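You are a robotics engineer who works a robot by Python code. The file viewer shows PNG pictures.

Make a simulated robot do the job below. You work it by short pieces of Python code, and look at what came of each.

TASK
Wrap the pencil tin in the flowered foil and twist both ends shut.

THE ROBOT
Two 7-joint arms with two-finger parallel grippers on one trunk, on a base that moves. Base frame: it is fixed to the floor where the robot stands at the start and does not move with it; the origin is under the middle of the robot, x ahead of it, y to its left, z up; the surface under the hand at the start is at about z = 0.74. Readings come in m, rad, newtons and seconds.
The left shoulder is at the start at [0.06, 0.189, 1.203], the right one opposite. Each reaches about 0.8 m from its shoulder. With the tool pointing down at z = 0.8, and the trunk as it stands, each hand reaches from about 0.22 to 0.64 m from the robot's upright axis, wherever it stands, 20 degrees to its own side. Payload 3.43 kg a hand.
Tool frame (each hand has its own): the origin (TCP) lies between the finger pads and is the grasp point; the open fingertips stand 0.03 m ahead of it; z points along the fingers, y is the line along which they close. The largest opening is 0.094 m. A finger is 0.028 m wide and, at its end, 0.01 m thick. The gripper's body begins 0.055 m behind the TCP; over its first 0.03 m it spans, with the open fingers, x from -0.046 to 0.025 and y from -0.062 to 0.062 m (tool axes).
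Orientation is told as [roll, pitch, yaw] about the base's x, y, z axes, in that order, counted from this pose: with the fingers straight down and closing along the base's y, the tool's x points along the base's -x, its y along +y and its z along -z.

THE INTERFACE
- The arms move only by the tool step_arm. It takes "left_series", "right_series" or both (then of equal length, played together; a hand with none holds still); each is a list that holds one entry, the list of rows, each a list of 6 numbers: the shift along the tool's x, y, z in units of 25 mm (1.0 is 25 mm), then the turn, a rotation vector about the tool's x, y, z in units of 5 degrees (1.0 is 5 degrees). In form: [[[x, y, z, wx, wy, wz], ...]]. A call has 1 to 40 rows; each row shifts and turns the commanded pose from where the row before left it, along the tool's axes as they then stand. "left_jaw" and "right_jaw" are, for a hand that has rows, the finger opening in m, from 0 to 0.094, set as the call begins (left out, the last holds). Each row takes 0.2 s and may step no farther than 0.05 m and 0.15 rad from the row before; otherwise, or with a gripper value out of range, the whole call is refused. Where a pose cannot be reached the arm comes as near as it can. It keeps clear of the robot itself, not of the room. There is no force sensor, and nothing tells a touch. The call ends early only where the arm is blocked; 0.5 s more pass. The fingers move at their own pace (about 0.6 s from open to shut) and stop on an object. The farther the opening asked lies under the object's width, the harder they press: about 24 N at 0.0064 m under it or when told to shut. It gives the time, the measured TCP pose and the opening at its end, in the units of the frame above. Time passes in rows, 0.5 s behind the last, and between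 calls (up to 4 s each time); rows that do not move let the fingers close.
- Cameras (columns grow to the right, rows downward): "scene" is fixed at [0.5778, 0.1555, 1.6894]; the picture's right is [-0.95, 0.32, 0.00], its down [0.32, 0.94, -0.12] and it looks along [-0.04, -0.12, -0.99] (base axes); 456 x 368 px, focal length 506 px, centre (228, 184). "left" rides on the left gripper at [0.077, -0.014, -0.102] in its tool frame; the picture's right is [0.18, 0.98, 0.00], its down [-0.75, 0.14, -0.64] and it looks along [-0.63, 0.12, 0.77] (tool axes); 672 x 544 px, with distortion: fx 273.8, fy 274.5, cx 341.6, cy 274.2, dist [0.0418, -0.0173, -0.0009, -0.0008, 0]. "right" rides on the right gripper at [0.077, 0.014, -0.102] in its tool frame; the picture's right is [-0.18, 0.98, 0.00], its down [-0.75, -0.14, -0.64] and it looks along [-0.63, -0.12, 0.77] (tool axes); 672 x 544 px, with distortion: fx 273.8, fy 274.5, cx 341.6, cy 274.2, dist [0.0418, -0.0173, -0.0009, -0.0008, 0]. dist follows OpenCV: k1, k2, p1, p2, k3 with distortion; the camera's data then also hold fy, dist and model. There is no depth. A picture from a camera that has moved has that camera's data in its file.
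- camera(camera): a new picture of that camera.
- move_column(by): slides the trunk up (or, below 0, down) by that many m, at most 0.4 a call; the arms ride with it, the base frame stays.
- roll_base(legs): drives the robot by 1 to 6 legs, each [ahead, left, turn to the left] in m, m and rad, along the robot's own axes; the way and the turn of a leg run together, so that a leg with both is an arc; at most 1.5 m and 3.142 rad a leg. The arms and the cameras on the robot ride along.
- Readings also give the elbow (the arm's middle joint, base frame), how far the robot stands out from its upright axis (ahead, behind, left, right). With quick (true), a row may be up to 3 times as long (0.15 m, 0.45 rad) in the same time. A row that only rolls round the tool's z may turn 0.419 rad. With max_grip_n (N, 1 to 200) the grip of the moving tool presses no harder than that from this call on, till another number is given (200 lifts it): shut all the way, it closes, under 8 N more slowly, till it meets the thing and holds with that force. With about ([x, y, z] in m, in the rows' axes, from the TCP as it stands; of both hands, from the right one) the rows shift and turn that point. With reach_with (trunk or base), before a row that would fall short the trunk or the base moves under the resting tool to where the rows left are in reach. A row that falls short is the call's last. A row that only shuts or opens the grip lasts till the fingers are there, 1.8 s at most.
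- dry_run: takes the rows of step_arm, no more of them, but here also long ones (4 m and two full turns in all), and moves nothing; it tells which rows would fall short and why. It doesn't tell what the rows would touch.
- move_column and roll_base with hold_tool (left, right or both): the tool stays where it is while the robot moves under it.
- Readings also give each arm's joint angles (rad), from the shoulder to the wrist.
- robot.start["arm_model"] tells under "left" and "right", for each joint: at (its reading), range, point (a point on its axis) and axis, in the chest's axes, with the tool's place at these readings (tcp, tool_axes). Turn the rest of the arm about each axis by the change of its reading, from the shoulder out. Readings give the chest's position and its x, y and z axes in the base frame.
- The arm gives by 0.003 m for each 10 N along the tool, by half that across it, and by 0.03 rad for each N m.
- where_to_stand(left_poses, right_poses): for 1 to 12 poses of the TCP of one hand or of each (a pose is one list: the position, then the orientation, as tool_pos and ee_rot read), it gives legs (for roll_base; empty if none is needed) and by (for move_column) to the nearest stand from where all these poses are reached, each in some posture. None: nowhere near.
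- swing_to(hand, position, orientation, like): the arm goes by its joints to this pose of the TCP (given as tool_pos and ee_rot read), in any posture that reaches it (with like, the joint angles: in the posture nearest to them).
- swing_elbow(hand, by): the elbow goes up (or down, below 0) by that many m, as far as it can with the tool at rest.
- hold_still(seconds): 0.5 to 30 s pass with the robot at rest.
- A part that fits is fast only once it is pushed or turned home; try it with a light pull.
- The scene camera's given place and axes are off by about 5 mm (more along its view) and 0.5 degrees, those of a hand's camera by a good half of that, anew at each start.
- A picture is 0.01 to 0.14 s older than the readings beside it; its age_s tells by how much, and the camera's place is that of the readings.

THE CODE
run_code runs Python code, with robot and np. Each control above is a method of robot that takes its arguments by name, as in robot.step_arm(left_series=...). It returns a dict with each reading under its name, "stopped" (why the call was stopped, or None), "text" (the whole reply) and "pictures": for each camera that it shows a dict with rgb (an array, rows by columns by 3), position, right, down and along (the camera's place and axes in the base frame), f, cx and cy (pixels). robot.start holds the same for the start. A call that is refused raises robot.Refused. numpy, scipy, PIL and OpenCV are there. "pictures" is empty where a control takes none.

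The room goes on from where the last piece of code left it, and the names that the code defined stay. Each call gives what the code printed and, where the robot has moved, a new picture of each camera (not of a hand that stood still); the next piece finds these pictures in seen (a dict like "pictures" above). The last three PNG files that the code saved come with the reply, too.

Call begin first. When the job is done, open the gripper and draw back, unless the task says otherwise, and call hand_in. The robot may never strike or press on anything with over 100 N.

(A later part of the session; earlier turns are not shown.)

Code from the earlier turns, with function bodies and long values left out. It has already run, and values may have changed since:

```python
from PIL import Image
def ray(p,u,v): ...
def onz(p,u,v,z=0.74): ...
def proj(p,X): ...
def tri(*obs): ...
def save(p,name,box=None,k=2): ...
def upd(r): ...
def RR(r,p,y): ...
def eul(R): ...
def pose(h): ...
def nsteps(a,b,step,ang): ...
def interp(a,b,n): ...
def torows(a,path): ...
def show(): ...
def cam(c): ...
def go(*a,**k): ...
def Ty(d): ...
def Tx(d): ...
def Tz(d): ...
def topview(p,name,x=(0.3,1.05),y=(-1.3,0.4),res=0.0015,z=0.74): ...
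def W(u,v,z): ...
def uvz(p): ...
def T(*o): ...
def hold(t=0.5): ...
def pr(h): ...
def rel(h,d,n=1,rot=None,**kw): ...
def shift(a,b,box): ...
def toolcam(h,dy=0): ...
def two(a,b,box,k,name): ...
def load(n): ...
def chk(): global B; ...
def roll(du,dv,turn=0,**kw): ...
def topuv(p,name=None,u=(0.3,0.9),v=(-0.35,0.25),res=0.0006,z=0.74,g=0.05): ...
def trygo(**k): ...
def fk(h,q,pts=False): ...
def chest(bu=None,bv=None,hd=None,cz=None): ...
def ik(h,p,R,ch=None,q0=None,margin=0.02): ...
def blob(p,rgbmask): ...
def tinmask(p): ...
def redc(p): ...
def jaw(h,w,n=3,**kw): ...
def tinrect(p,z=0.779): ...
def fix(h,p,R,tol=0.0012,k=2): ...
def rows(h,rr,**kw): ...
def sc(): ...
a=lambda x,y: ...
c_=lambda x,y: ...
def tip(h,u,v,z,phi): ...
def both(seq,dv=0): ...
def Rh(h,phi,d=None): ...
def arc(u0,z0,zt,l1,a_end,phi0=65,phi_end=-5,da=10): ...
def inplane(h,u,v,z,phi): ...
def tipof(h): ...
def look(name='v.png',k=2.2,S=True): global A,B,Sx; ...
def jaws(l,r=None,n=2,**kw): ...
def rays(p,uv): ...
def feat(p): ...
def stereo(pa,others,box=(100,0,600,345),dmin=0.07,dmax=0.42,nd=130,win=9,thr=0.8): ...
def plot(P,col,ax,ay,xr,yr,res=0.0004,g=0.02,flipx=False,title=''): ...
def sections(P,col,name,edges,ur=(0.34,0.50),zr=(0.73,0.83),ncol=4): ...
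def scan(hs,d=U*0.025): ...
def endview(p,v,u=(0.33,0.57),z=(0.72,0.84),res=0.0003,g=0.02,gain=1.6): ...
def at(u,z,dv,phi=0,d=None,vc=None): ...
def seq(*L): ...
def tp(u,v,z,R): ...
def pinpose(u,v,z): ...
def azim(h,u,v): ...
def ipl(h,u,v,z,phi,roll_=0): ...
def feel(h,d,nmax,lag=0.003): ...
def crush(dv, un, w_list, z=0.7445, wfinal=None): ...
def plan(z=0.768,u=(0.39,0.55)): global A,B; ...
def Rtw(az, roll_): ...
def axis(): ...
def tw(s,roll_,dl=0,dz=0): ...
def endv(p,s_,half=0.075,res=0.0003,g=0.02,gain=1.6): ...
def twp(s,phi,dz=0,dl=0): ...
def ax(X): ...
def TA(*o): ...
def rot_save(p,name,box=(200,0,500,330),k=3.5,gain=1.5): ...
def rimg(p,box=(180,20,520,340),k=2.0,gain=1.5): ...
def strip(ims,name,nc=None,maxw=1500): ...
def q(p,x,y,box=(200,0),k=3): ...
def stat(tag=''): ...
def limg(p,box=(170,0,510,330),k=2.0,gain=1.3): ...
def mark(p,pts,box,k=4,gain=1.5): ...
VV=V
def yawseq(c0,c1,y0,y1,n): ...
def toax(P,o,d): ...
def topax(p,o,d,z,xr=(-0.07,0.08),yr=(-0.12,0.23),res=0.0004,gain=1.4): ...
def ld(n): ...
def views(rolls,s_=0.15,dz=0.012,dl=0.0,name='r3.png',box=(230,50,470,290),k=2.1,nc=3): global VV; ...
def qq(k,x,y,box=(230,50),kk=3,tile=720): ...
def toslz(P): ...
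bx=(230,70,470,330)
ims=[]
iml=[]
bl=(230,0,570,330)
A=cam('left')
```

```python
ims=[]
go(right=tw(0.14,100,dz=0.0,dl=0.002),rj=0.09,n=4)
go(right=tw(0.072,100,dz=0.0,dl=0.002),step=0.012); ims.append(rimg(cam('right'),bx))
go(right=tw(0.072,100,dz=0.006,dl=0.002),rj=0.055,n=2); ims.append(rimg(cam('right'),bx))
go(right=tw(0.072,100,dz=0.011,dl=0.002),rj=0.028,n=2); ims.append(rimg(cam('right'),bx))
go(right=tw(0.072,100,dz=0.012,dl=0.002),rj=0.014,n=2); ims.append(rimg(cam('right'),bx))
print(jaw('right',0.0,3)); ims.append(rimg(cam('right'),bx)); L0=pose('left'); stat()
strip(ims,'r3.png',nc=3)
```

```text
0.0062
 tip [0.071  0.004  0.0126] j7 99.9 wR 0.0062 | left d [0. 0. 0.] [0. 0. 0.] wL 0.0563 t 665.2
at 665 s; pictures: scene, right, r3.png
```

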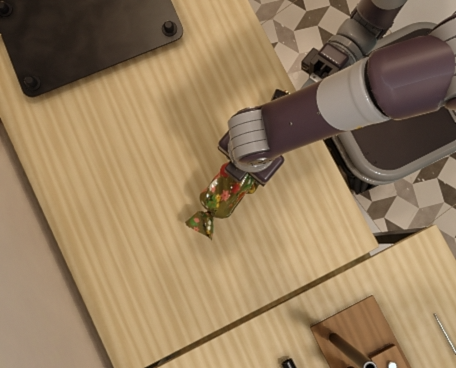

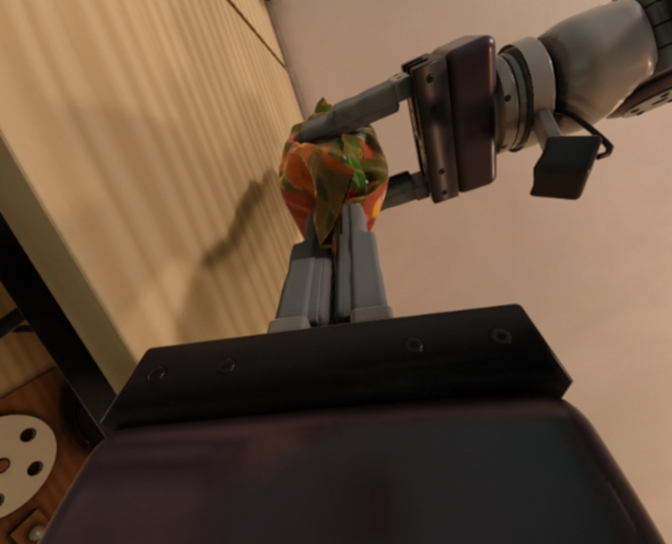

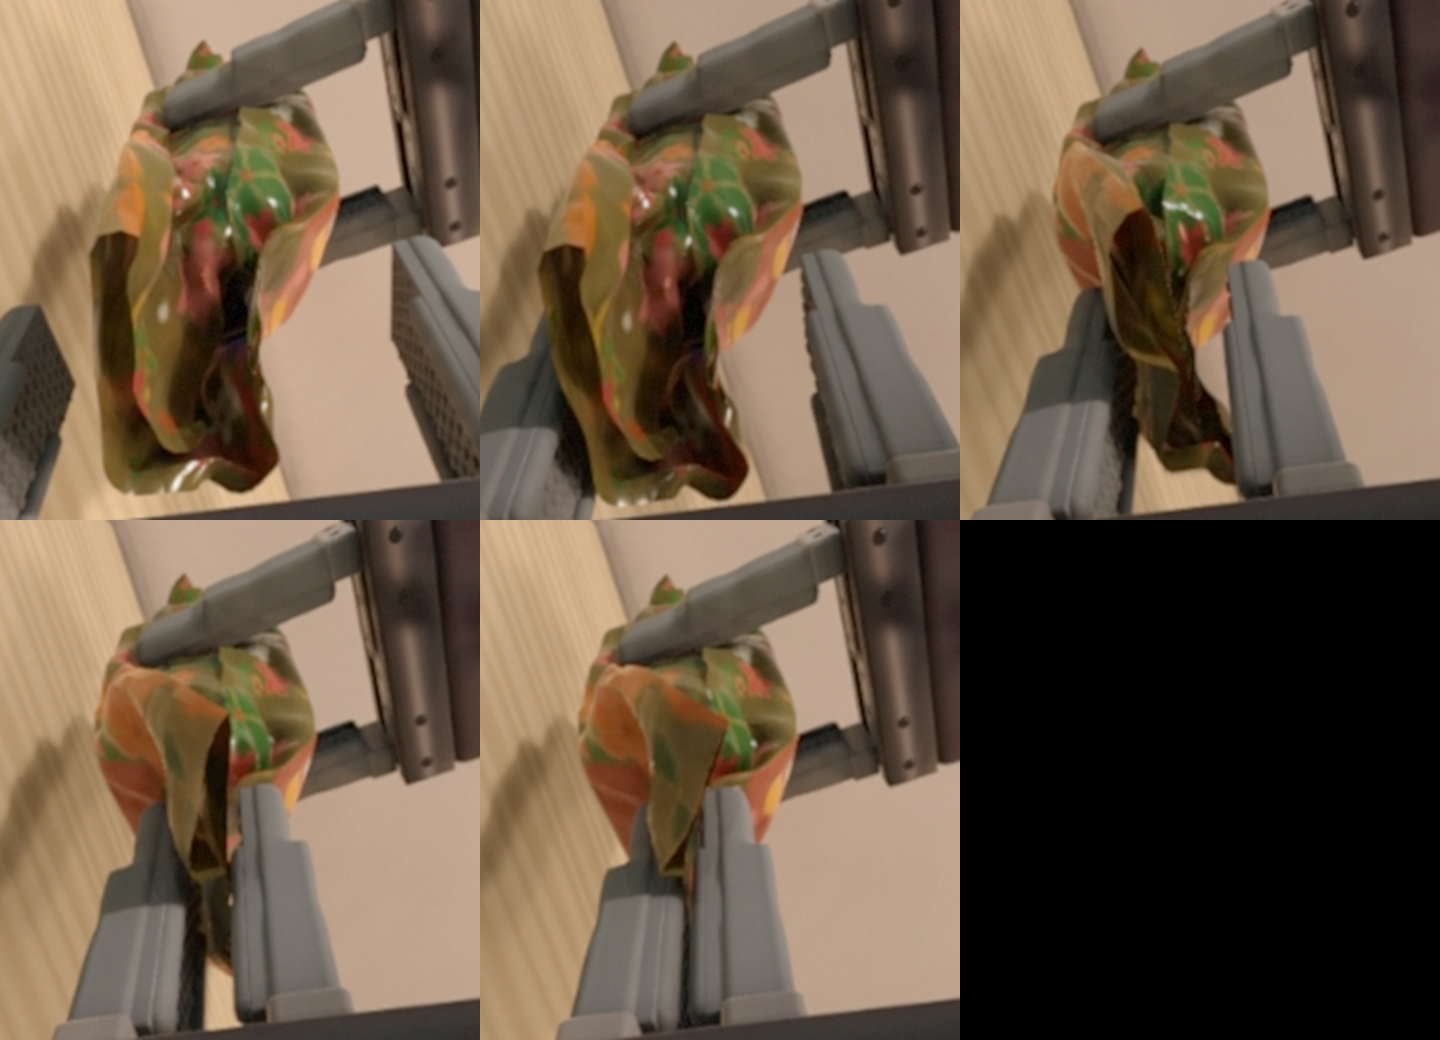

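```python
ims=[]
s_=0.070
for ro,dz in [(70,0.008),(40,0.004),(10,0.001),(-20,0)]:
    go(right=tw(s_,ro,dz=dz,dl=0.001),n=4); stat('s %.4f'%s_); ims.append(rimg(cam('right')))
    d=(ax(pose('left')[0])-ax(L0[0]))[0]
    s_-=0.0012+(0.002 if d>0.0009 else 0)
strip(ims,'r3.png',nc=2); A=cam('left'); rot_save(A,'l.png',box=(230,0,570,330),k=2.5,gain=1.4)
```

```text
s 0.0700 tip [0.069  0.0002 0.0063] j7 70.1 wR 0.0062 | left d [ 0.0001 -0.0001  0.    ] [-0.05 -0.03 -0.  ] wL 0.0563 t 668.5
s 0.0688 tip [0.0702 0.0011 0.0035] j7 40.2 wR 0.0062 | left d [0.0003 0.     0.0002] [-0.3   0.15 -0.11] wL 0.0563 t 669.8
s 0.0676 tip [ 0.0666 -0.0005  0.0012] j7 10.0 wR 0.0062 | left d [0.0007 0.0004 0.0008] [-0.35  0.12 -0.17] wL 0.0563 t 671.0
s 0.0664 tip [0.0671 0.0016 0.0004] j7 -19.6 wR 0.0063 | left d [ 0.0005 -0.0001  0.001 ] [-0.36  0.25 -0.34] wL 0.0563 t 672.2
at 672 s; pictures: scene, right, r3.png, l.png
```

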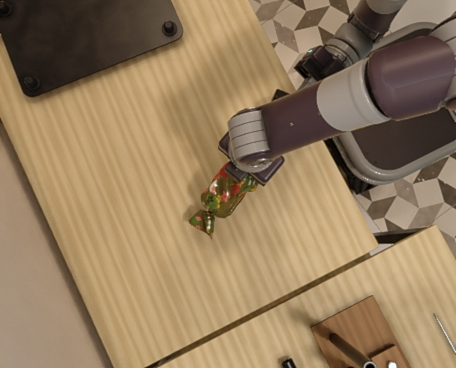

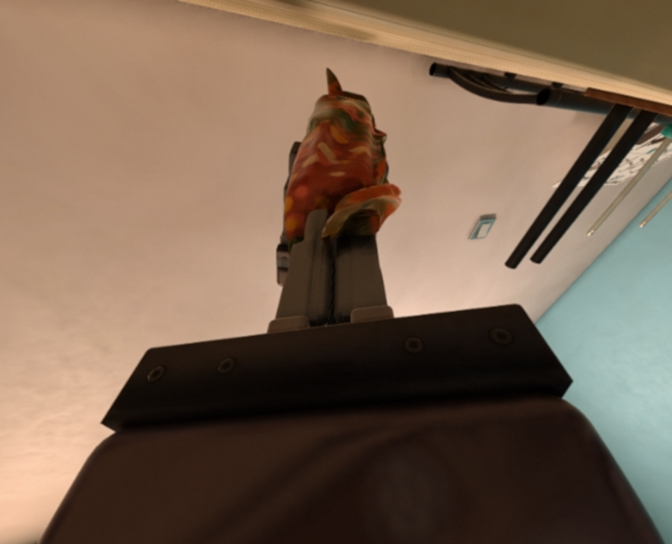

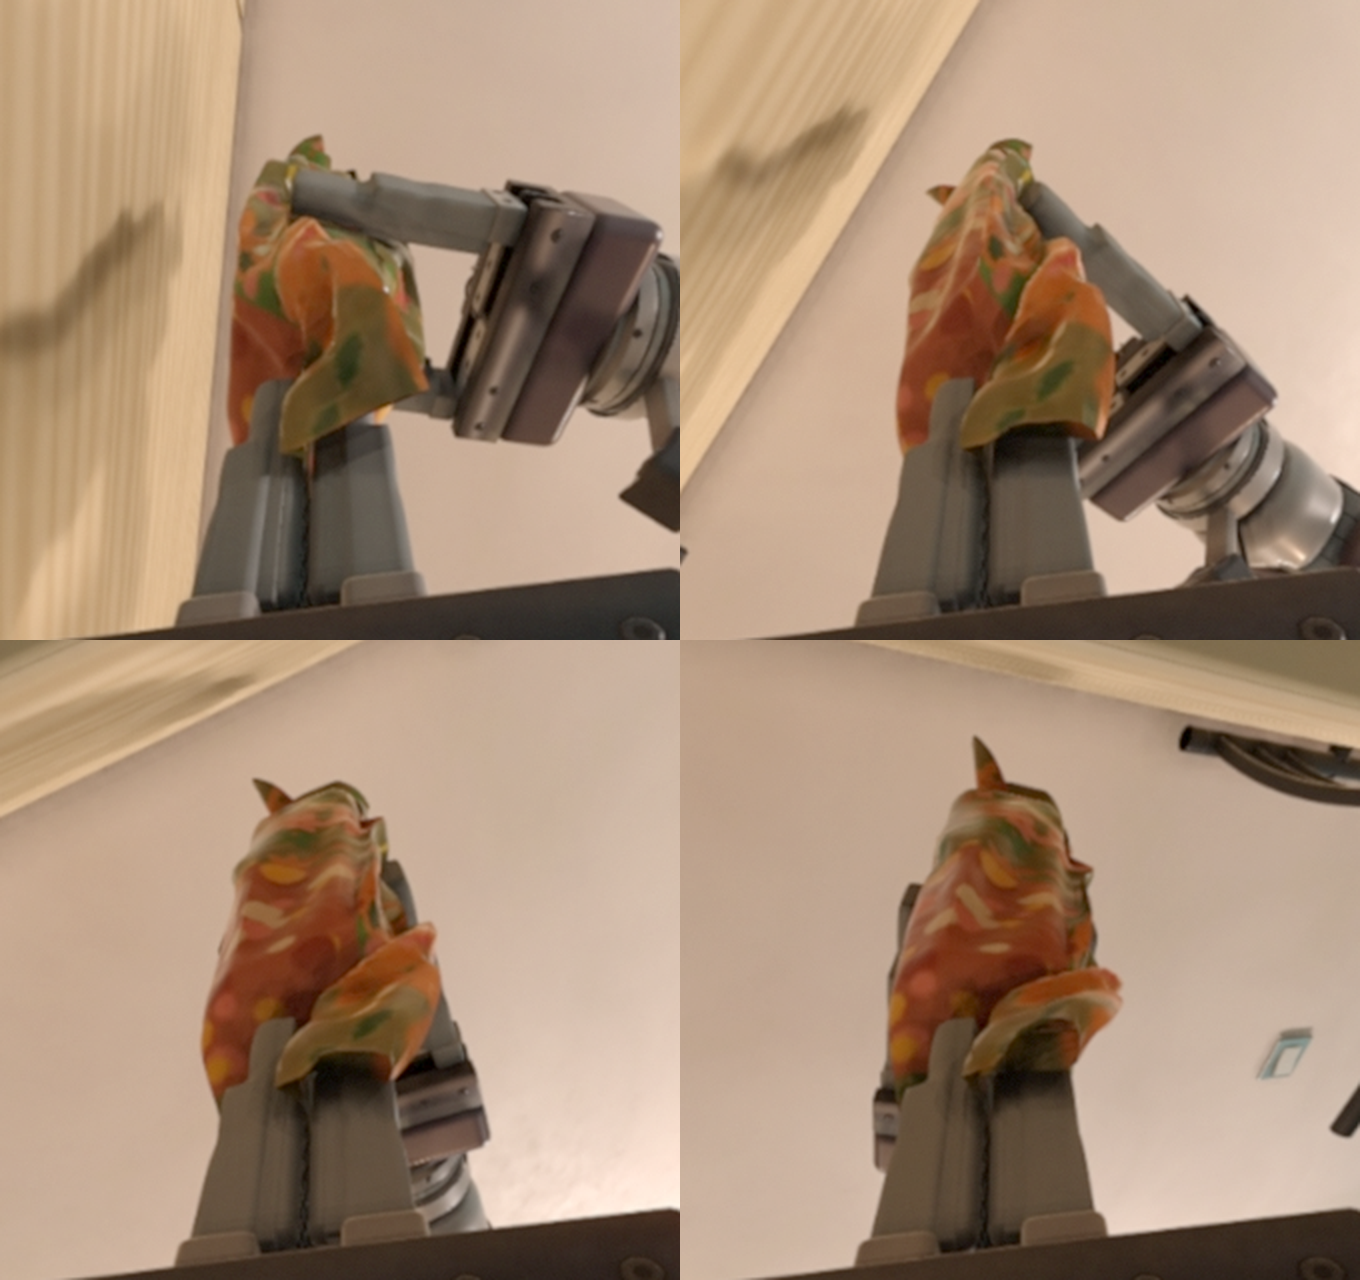

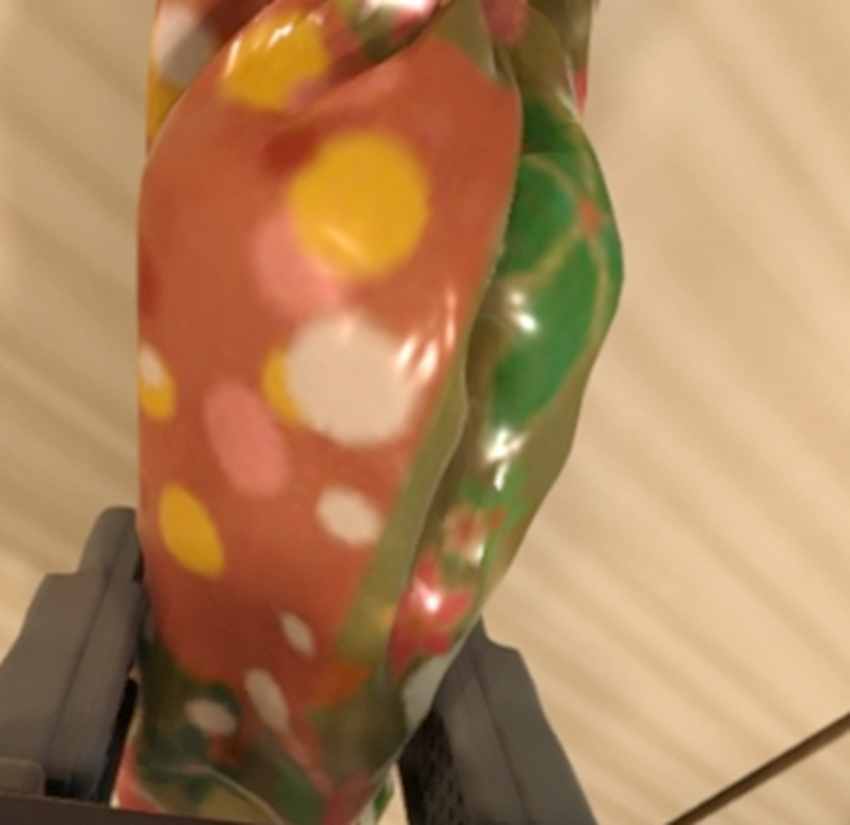

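```python
ims=[]
for ro in (-50,-80,-110,-140,-166):
    go(right=tw(s_,ro,dz=0.0,dl=0.0),n=4); stat('s %.4f'%s_); ims.append(rimg(cam('right'),bx))
    d=(ax(pose('left')[0])-ax(L0[0]))[0]
    s_-=0.0008+(0.002 if d>0.0009 else 0)
strip(ims,'r3.png',nc=3); A=cam('left'); rot_save(A,'l.png',box=(230,0,570,330),k=2.5,gain=1.4)
```

```text
s 0.0652 tip [ 0.0652 -0.0016 -0.0003] j7 -50.0 wR 0.0063 | left d [0.0009 0.0004 0.0008] [-0.27  0.44 -0.46] wL 0.0563 t 673.3
s 0.0644 tip [ 0.0628 -0.      0.0003] j7 -79.7 wR 0.0063 | left d [ 0.0014  0.0023 -0.0002] [-0.2   0.55 -1.03] wL 0.0563 t 674.7
s 0.0616 tip [ 0.0605 -0.0004 -0.0015] j7 -109.6 wR 0.0064 | left d [0.0008 0.0009 0.0005] [-0.22  0.47 -1.38] wL 0.0563 t 675.8
s 0.0608 tip [ 0.0606 -0.0008  0.0022] j7 -140.0 wR 0.0063 | left d [0.0028 0.0032 0.0001] [-0.15  0.58 -1.43] wL 0.0565 t 676.9
s 0.0580 tip [0.0579 0.0003 0.0002] j7 -166.1 wR 0.0063 | left d [ 0.0025  0.0034 -0.0003] [-0.11  0.4  -1.38] wL 0.0565 t 678.0
at 679 s; pictures: scene, right, r3.png, l.png
```

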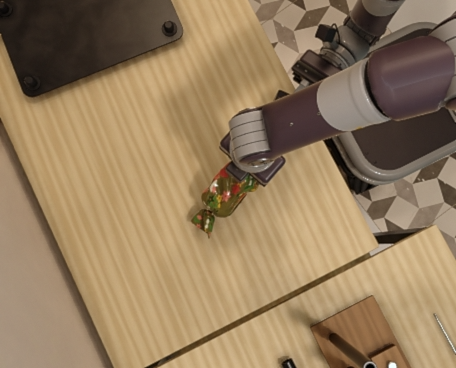

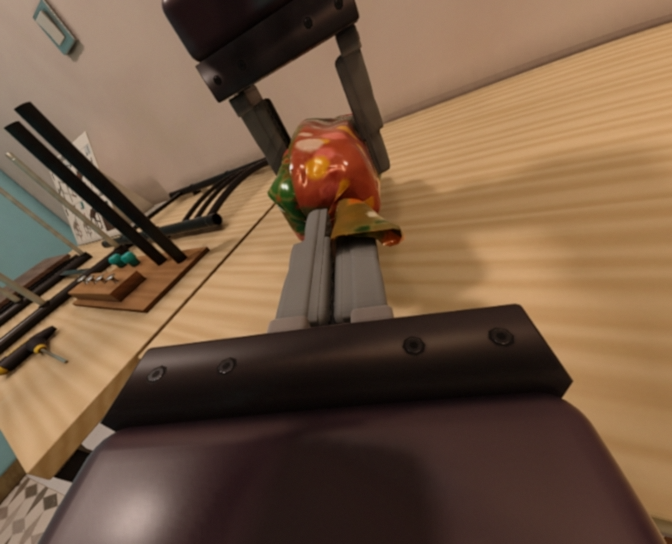

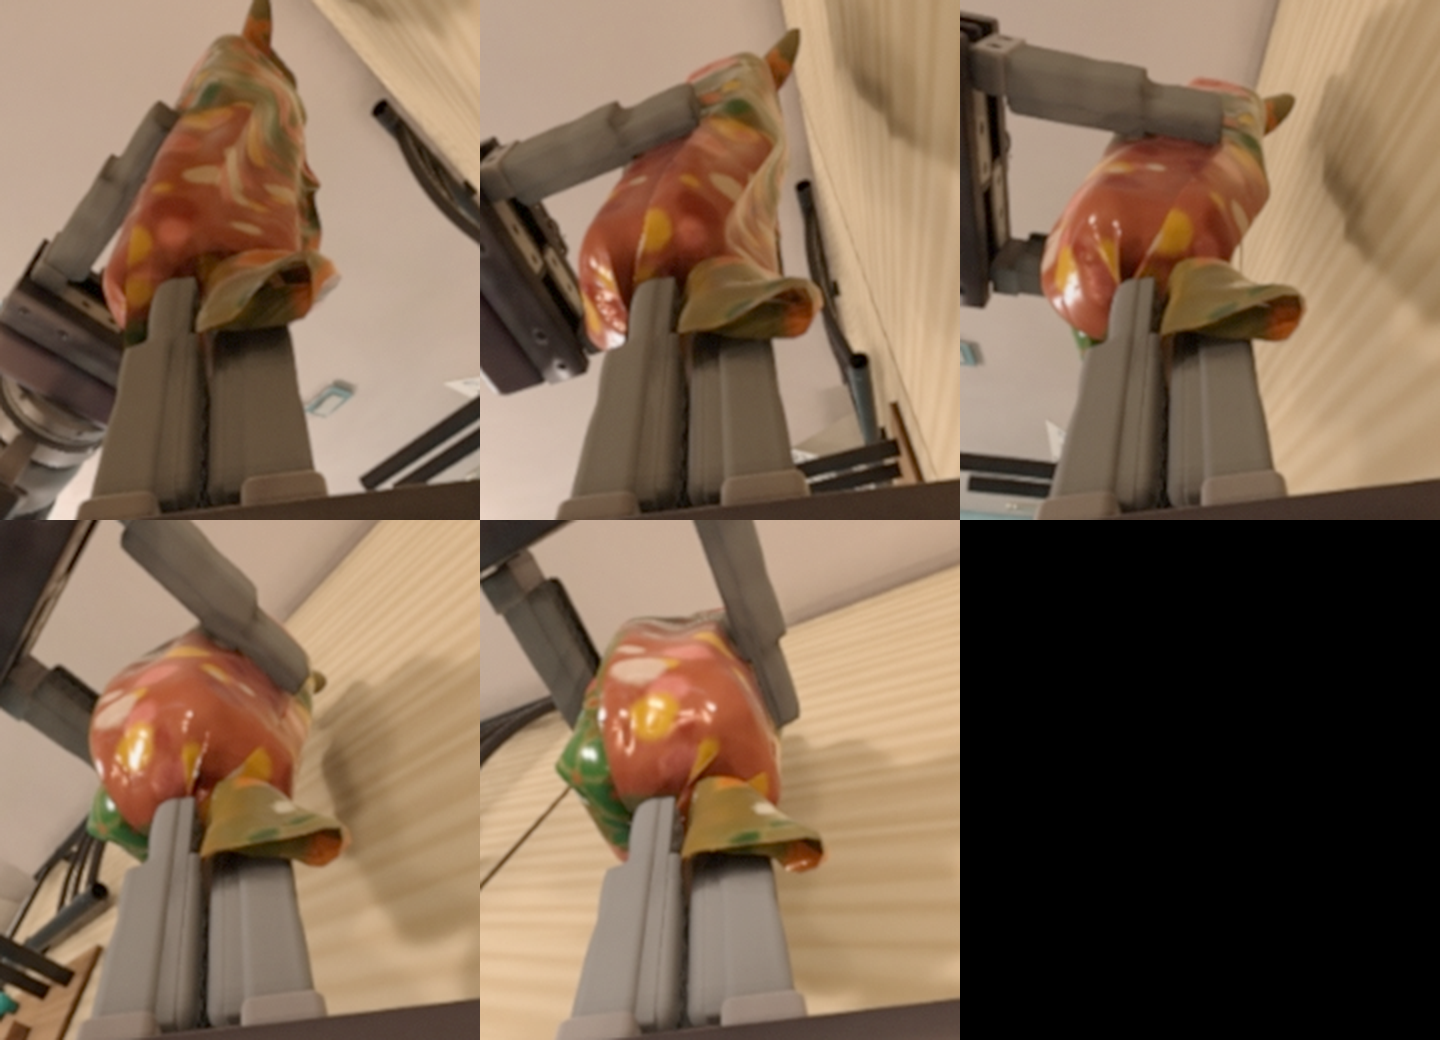

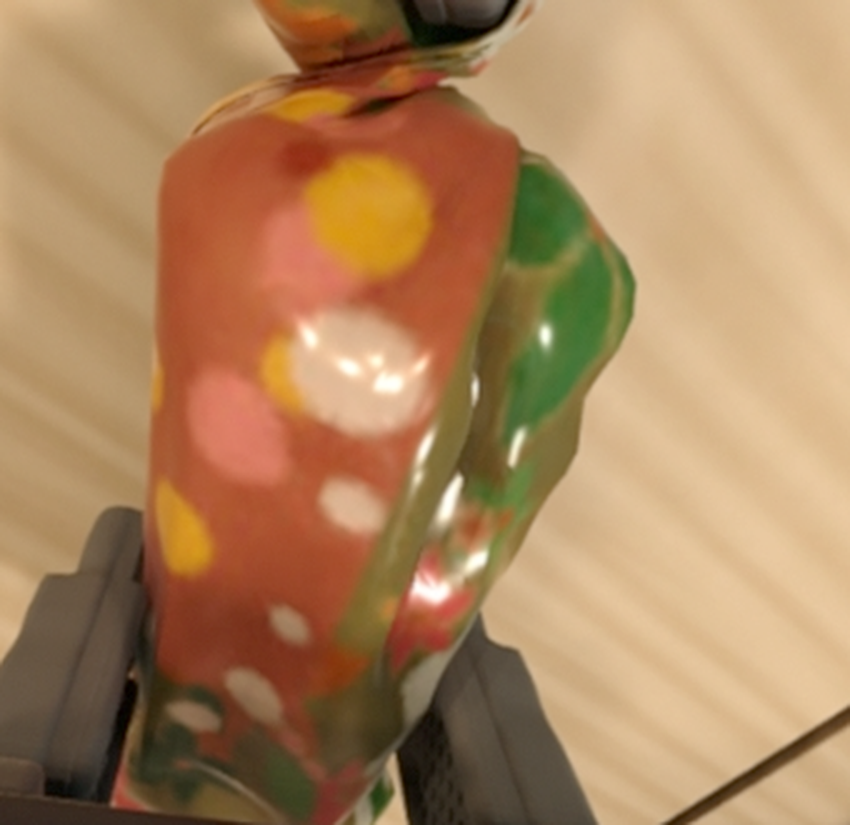

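```python
go(right=tw(0.056,-166,dl=-0.001),n=2); stat()
jaw('right',0.02,3); stat()
go(right=tw(0.135,-166),step=0.012); stat(); jaw('right',0.08,1)
views((-166,-100,-30,40,100,160),s_=0.135,dz=0.005,k=2.1,nc=3)
strip([Image.fromarray(endv(VV[k],0.095,half=0.06,res=0.0003)) for k in VV],'e.png',nc=3)
A=cam('left'); rot_save(A,'l.png',box=(230,0,570,330),k=2.5,gain=1.4)
```

```text
tip [ 0.0585 -0.0002 -0.    ] j7 -166.2 wR 0.0063 | left d [ 0.0021  0.0033 -0.0002] [-0.11  0.4  -1.26] wL 0.0565 t 683.8
 tip [ 0.0587  0.0005 -0.0001] j7 -166.0 wR 0.0175 | left d [0.0015 0.0014 0.    ] [-0.04  0.18 -0.52] wL 0.0561 t 684.8
 tip [ 0.1345 -0.0003  0.0022] j7 -165.1 wR 0.0202 | left d [0.0001 0.0005 0.0007] [-0.07 -0.11 -0.  ] wL 0.0561 t 686.6
  off right [-0.0028  0.0015 -0.0023] 0.1
  off right [ 0.0012 -0.0031  0.0007] 0.4
at 699 s; pictures: scene, right, left, r3.png, e.png, l.png
```

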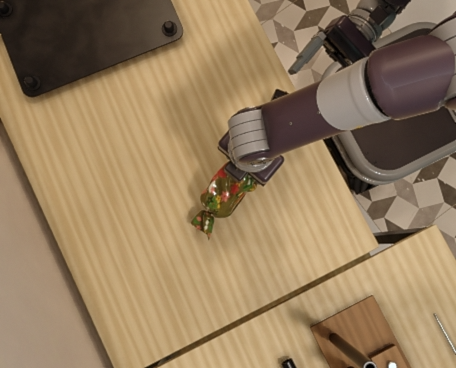

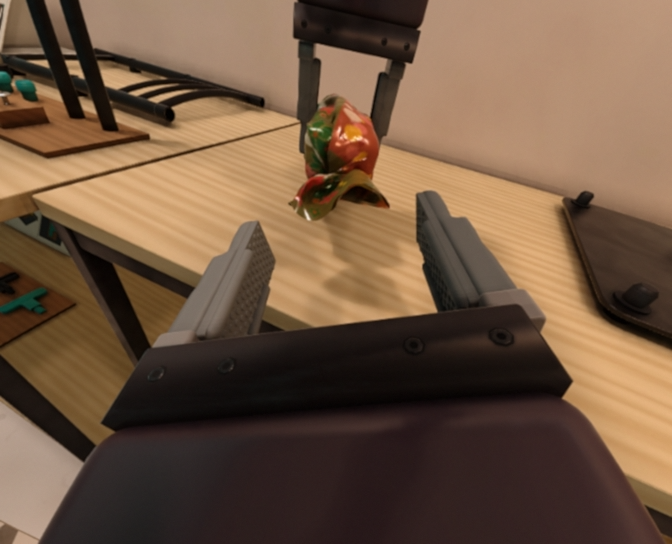

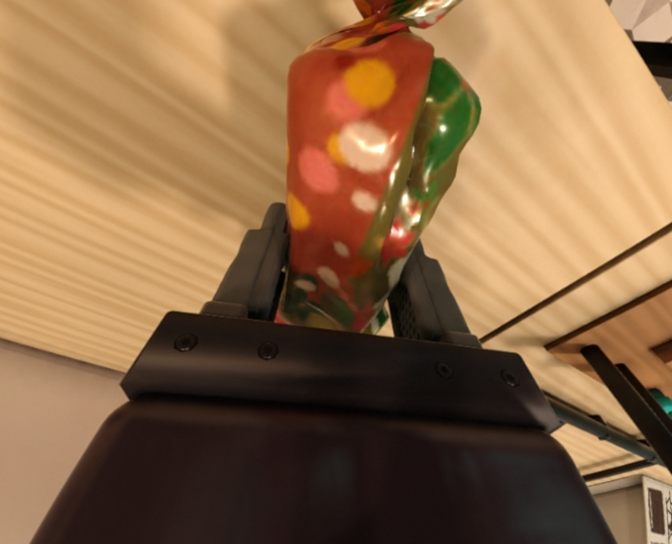

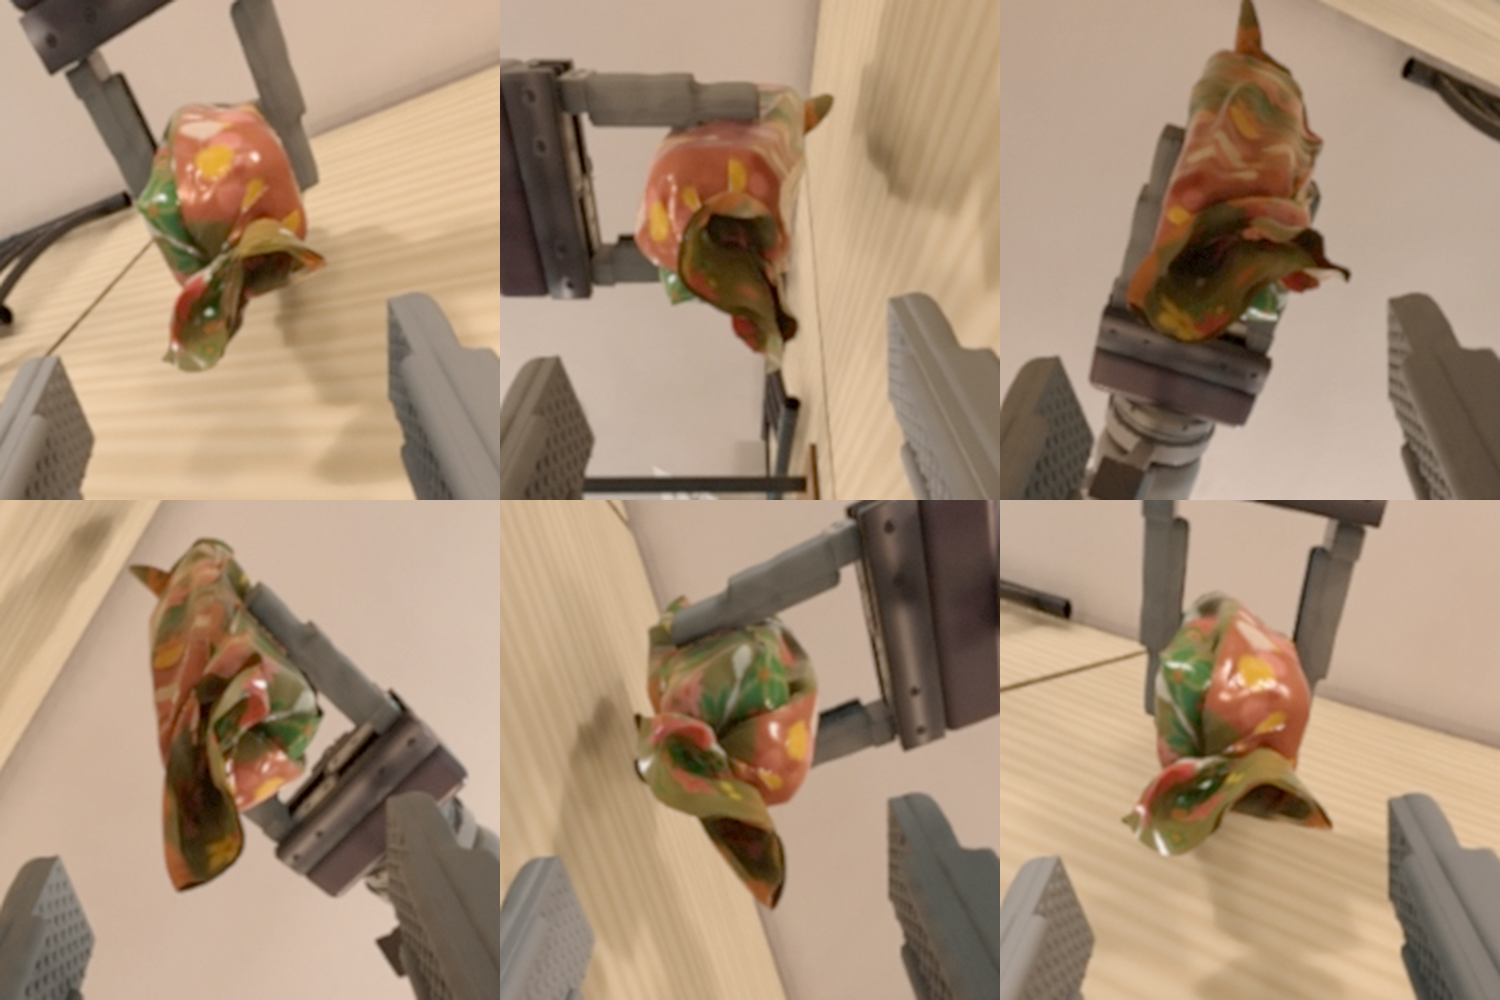

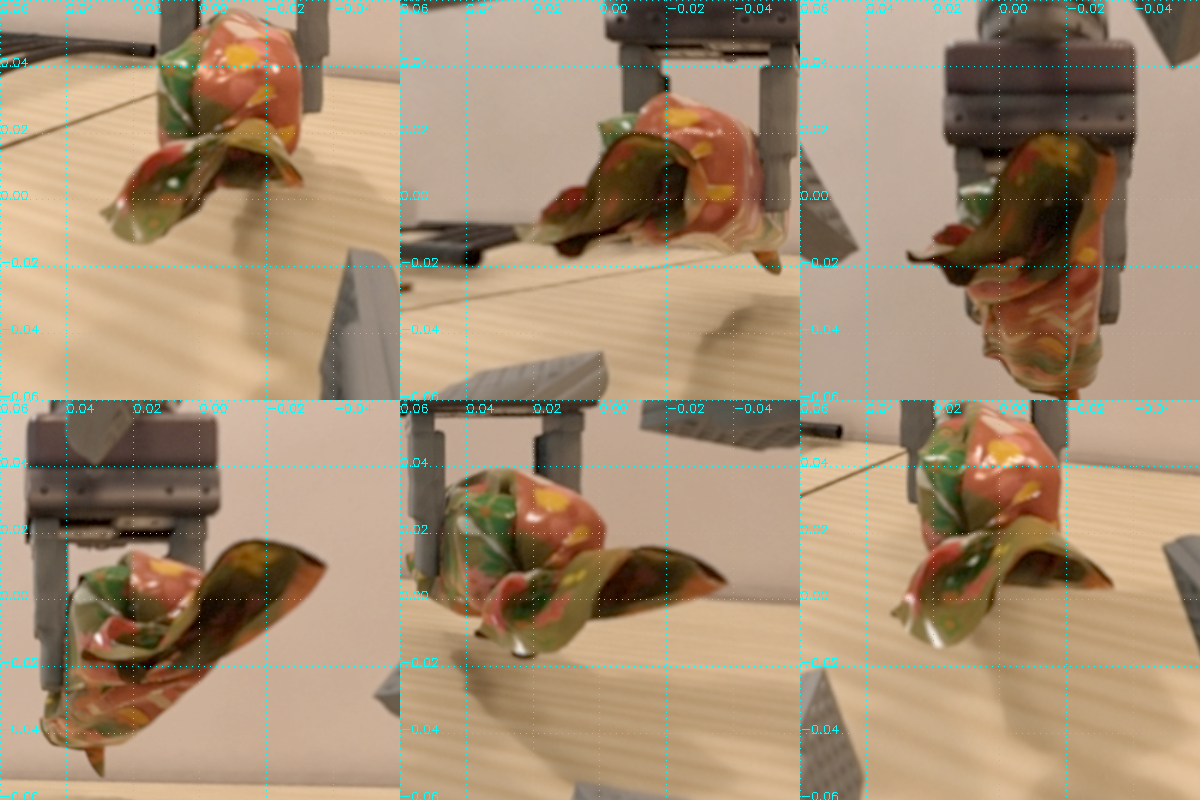

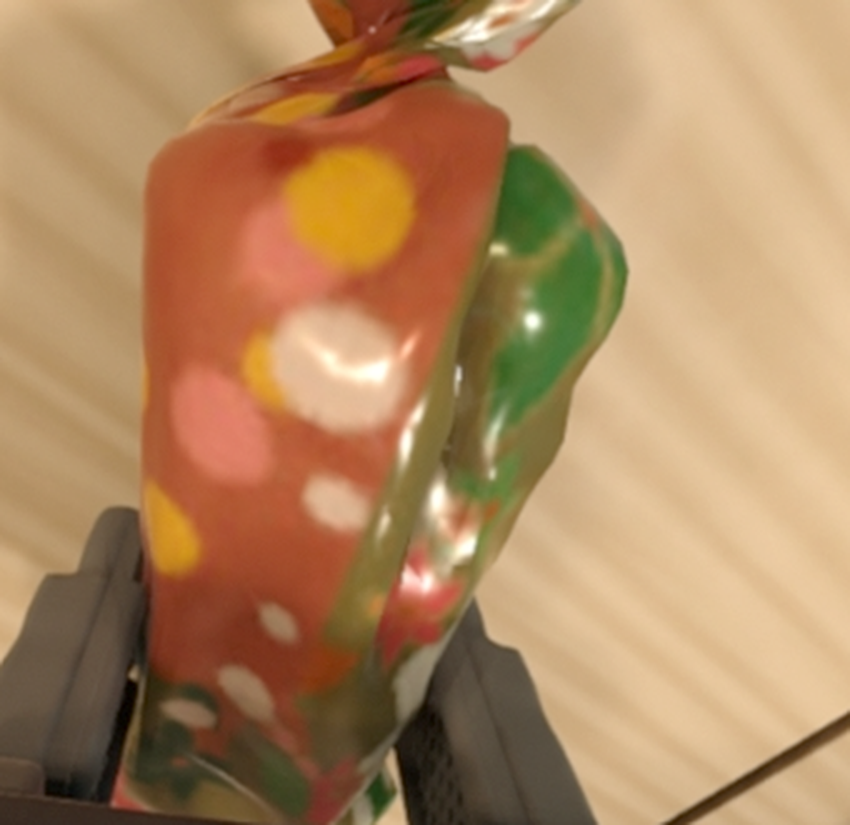

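```python
go(right=tw(0.135,55,dz=0.003),n=14); jaw('right',0.055,1)
ims=[]
go(right=tw(0.068,55,dz=0.003),step=0.012); ims.append(rimg(cam('right'),bx))
L0=pose('left')
jaw('right',0.02,2); jaw('right',0.0,3); stat(); ims.append(rimg(cam('right'),bx))
s_=0.068
for ro in (15,-25,-65,-100,-135,-166):
    go(right=tw(s_,ro,dz=0.001,dl=0.0),n=5); stat('s %.4f'%s_); ims.append(rimg(cam('right'),bx))
    d=(ax(pose('left')[0])-ax(L0[0]))[0]
    s_-=0.0008+(0.002 if d>0.0007 else 0)
strip(ims,'r3.png',nc=4); A=cam('left'); rot_save(A,'l.png',box=(230,0,570,330),k=2.5,gain=1.4)
```

```text
off right [-0.0034  0.0003 -0.0001] 0.5
 tip [0.0695 0.0022 0.0037] j7 55.2 wR 0.0025 | left d [0.0001 0.     0.0001] [0. 0. 0.] wL 0.0561 t 715.5
s 0.0680 tip [ 0.068  -0.0015  0.0005] j7 15.3 wR 0.0021 | left d [0.0001 0.     0.    ] [0. 0. 0.] wL 0.0561 t 717.0
s 0.0672 tip [0.0673 0.0017 0.0005] j7 -25.2 wR 0.0021 | left d [0.0002 0.0001 0.    ] [-0.01  0.13 -0.17] wL 0.0561 t 718.4
s 0.0664 tip [ 0.066  -0.0002  0.0008] j7 -64.8 wR 0.0021 | left d [ 0.0001 -0.0001  0.0001] [-0.13 -0.01 -0.06] wL 0.0561 t 719.8
s 0.0656 tip [ 0.0635 -0.      0.0017] j7 -99.7 wR 0.0018 | left d [0.0001 0.     0.    ] [-0.01  0.13 -0.11] wL 0.0561 t 721.4
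s 0.0648 tip [ 0.0672  0.0005 -0.0003] j7 -135.2 wR 0.0018 | left d [ 0.0002  0.     -0.0001] [-0.01  0.13 -0.11] wL 0.0561 t 722.8
s 0.0640 tip [ 0.0634 -0.      0.0007] j7 -165.9 wR 0.0018 | left d [0.     0.0001 0.    ] [-0.11  0.07 -0.11] wL 0.0561 t 724.2
at 724 s; pictures: scene, right, r3.png, l.png
```

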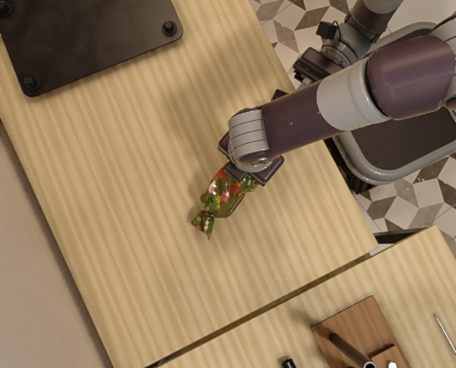

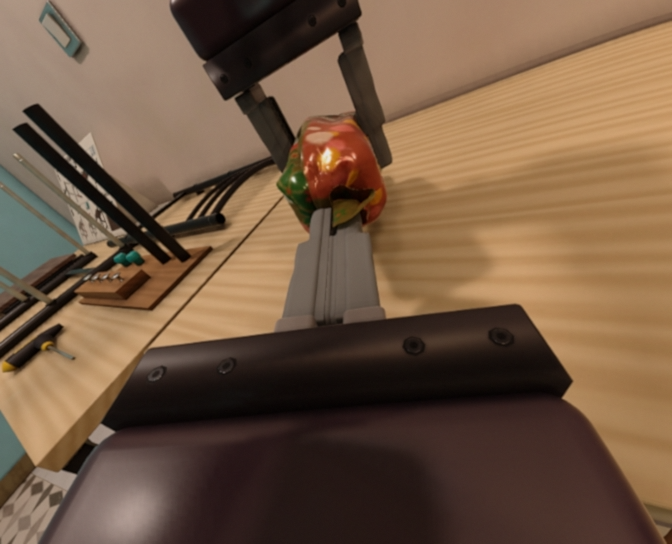

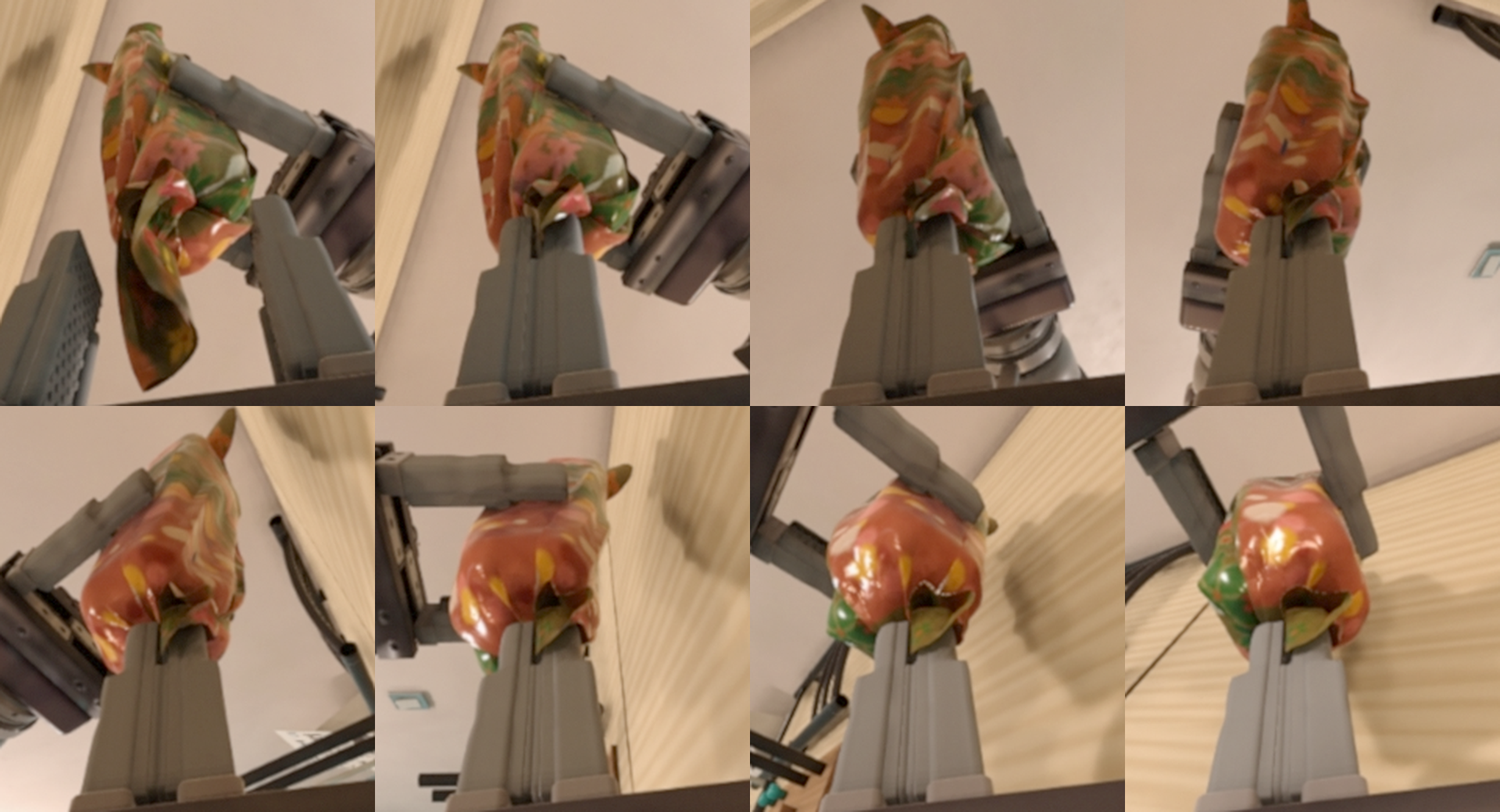

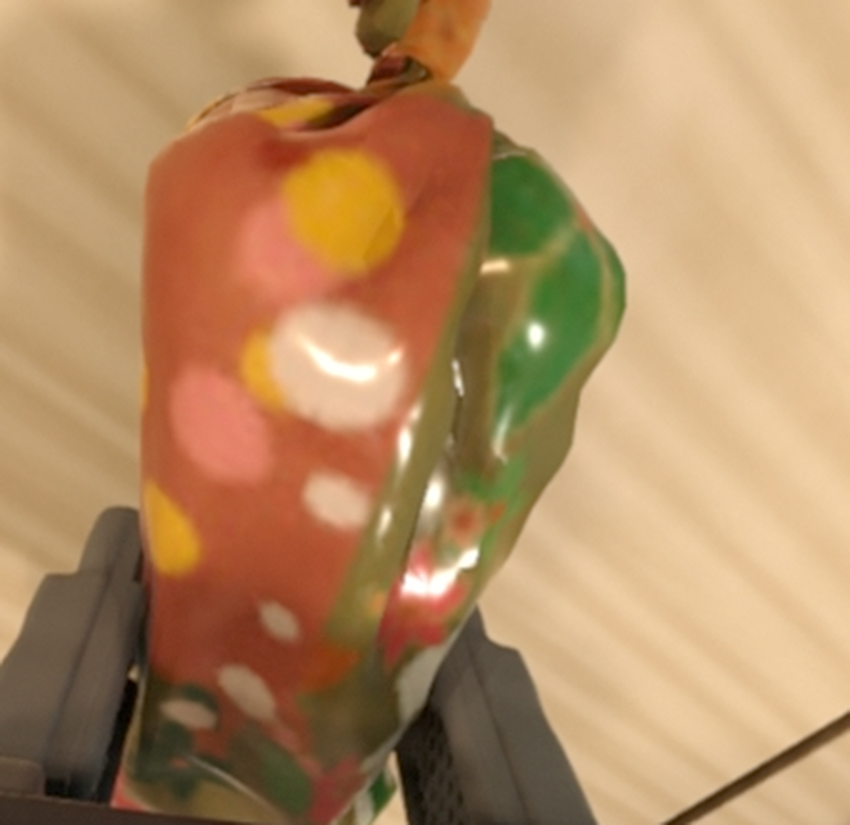

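```python
jaw('right',0.016,3); stat()
go(right=tw(0.13,-166),step=0.012); stat(); jaw('right',0.08,1)
views((-166,-100,-40,10,60,130),s_=0.13,dz=0.003,k=2.1,nc=3,box=(230,20,470,260))
strip([Image.fromarray(endv(VV[k],0.09,half=0.06,res=0.0003)) for k in VV],'e.png',nc=3)
rot_save(VV[10],'r2.png',box=(260,20,440,240),k=5,gain=1.9)
```

```text
tip [ 0.0638 -0.0004  0.0007] j7 -165.8 wR 0.0158 | left d [ 0.0001 -0.0001  0.    ] [ 0.   -0.   -0.06] wL 0.0561 t 725.2
 tip [ 0.1315 -0.0013  0.0018] j7 -165.6 wR 0.0157 | left d [ 0.0001 -0.0001  0.    ] [ 0.   -0.   -0.06] wL 0.0561 t 726.9
at 739 s; pictures: scene, right, r3.png, e.png, r2.png
```

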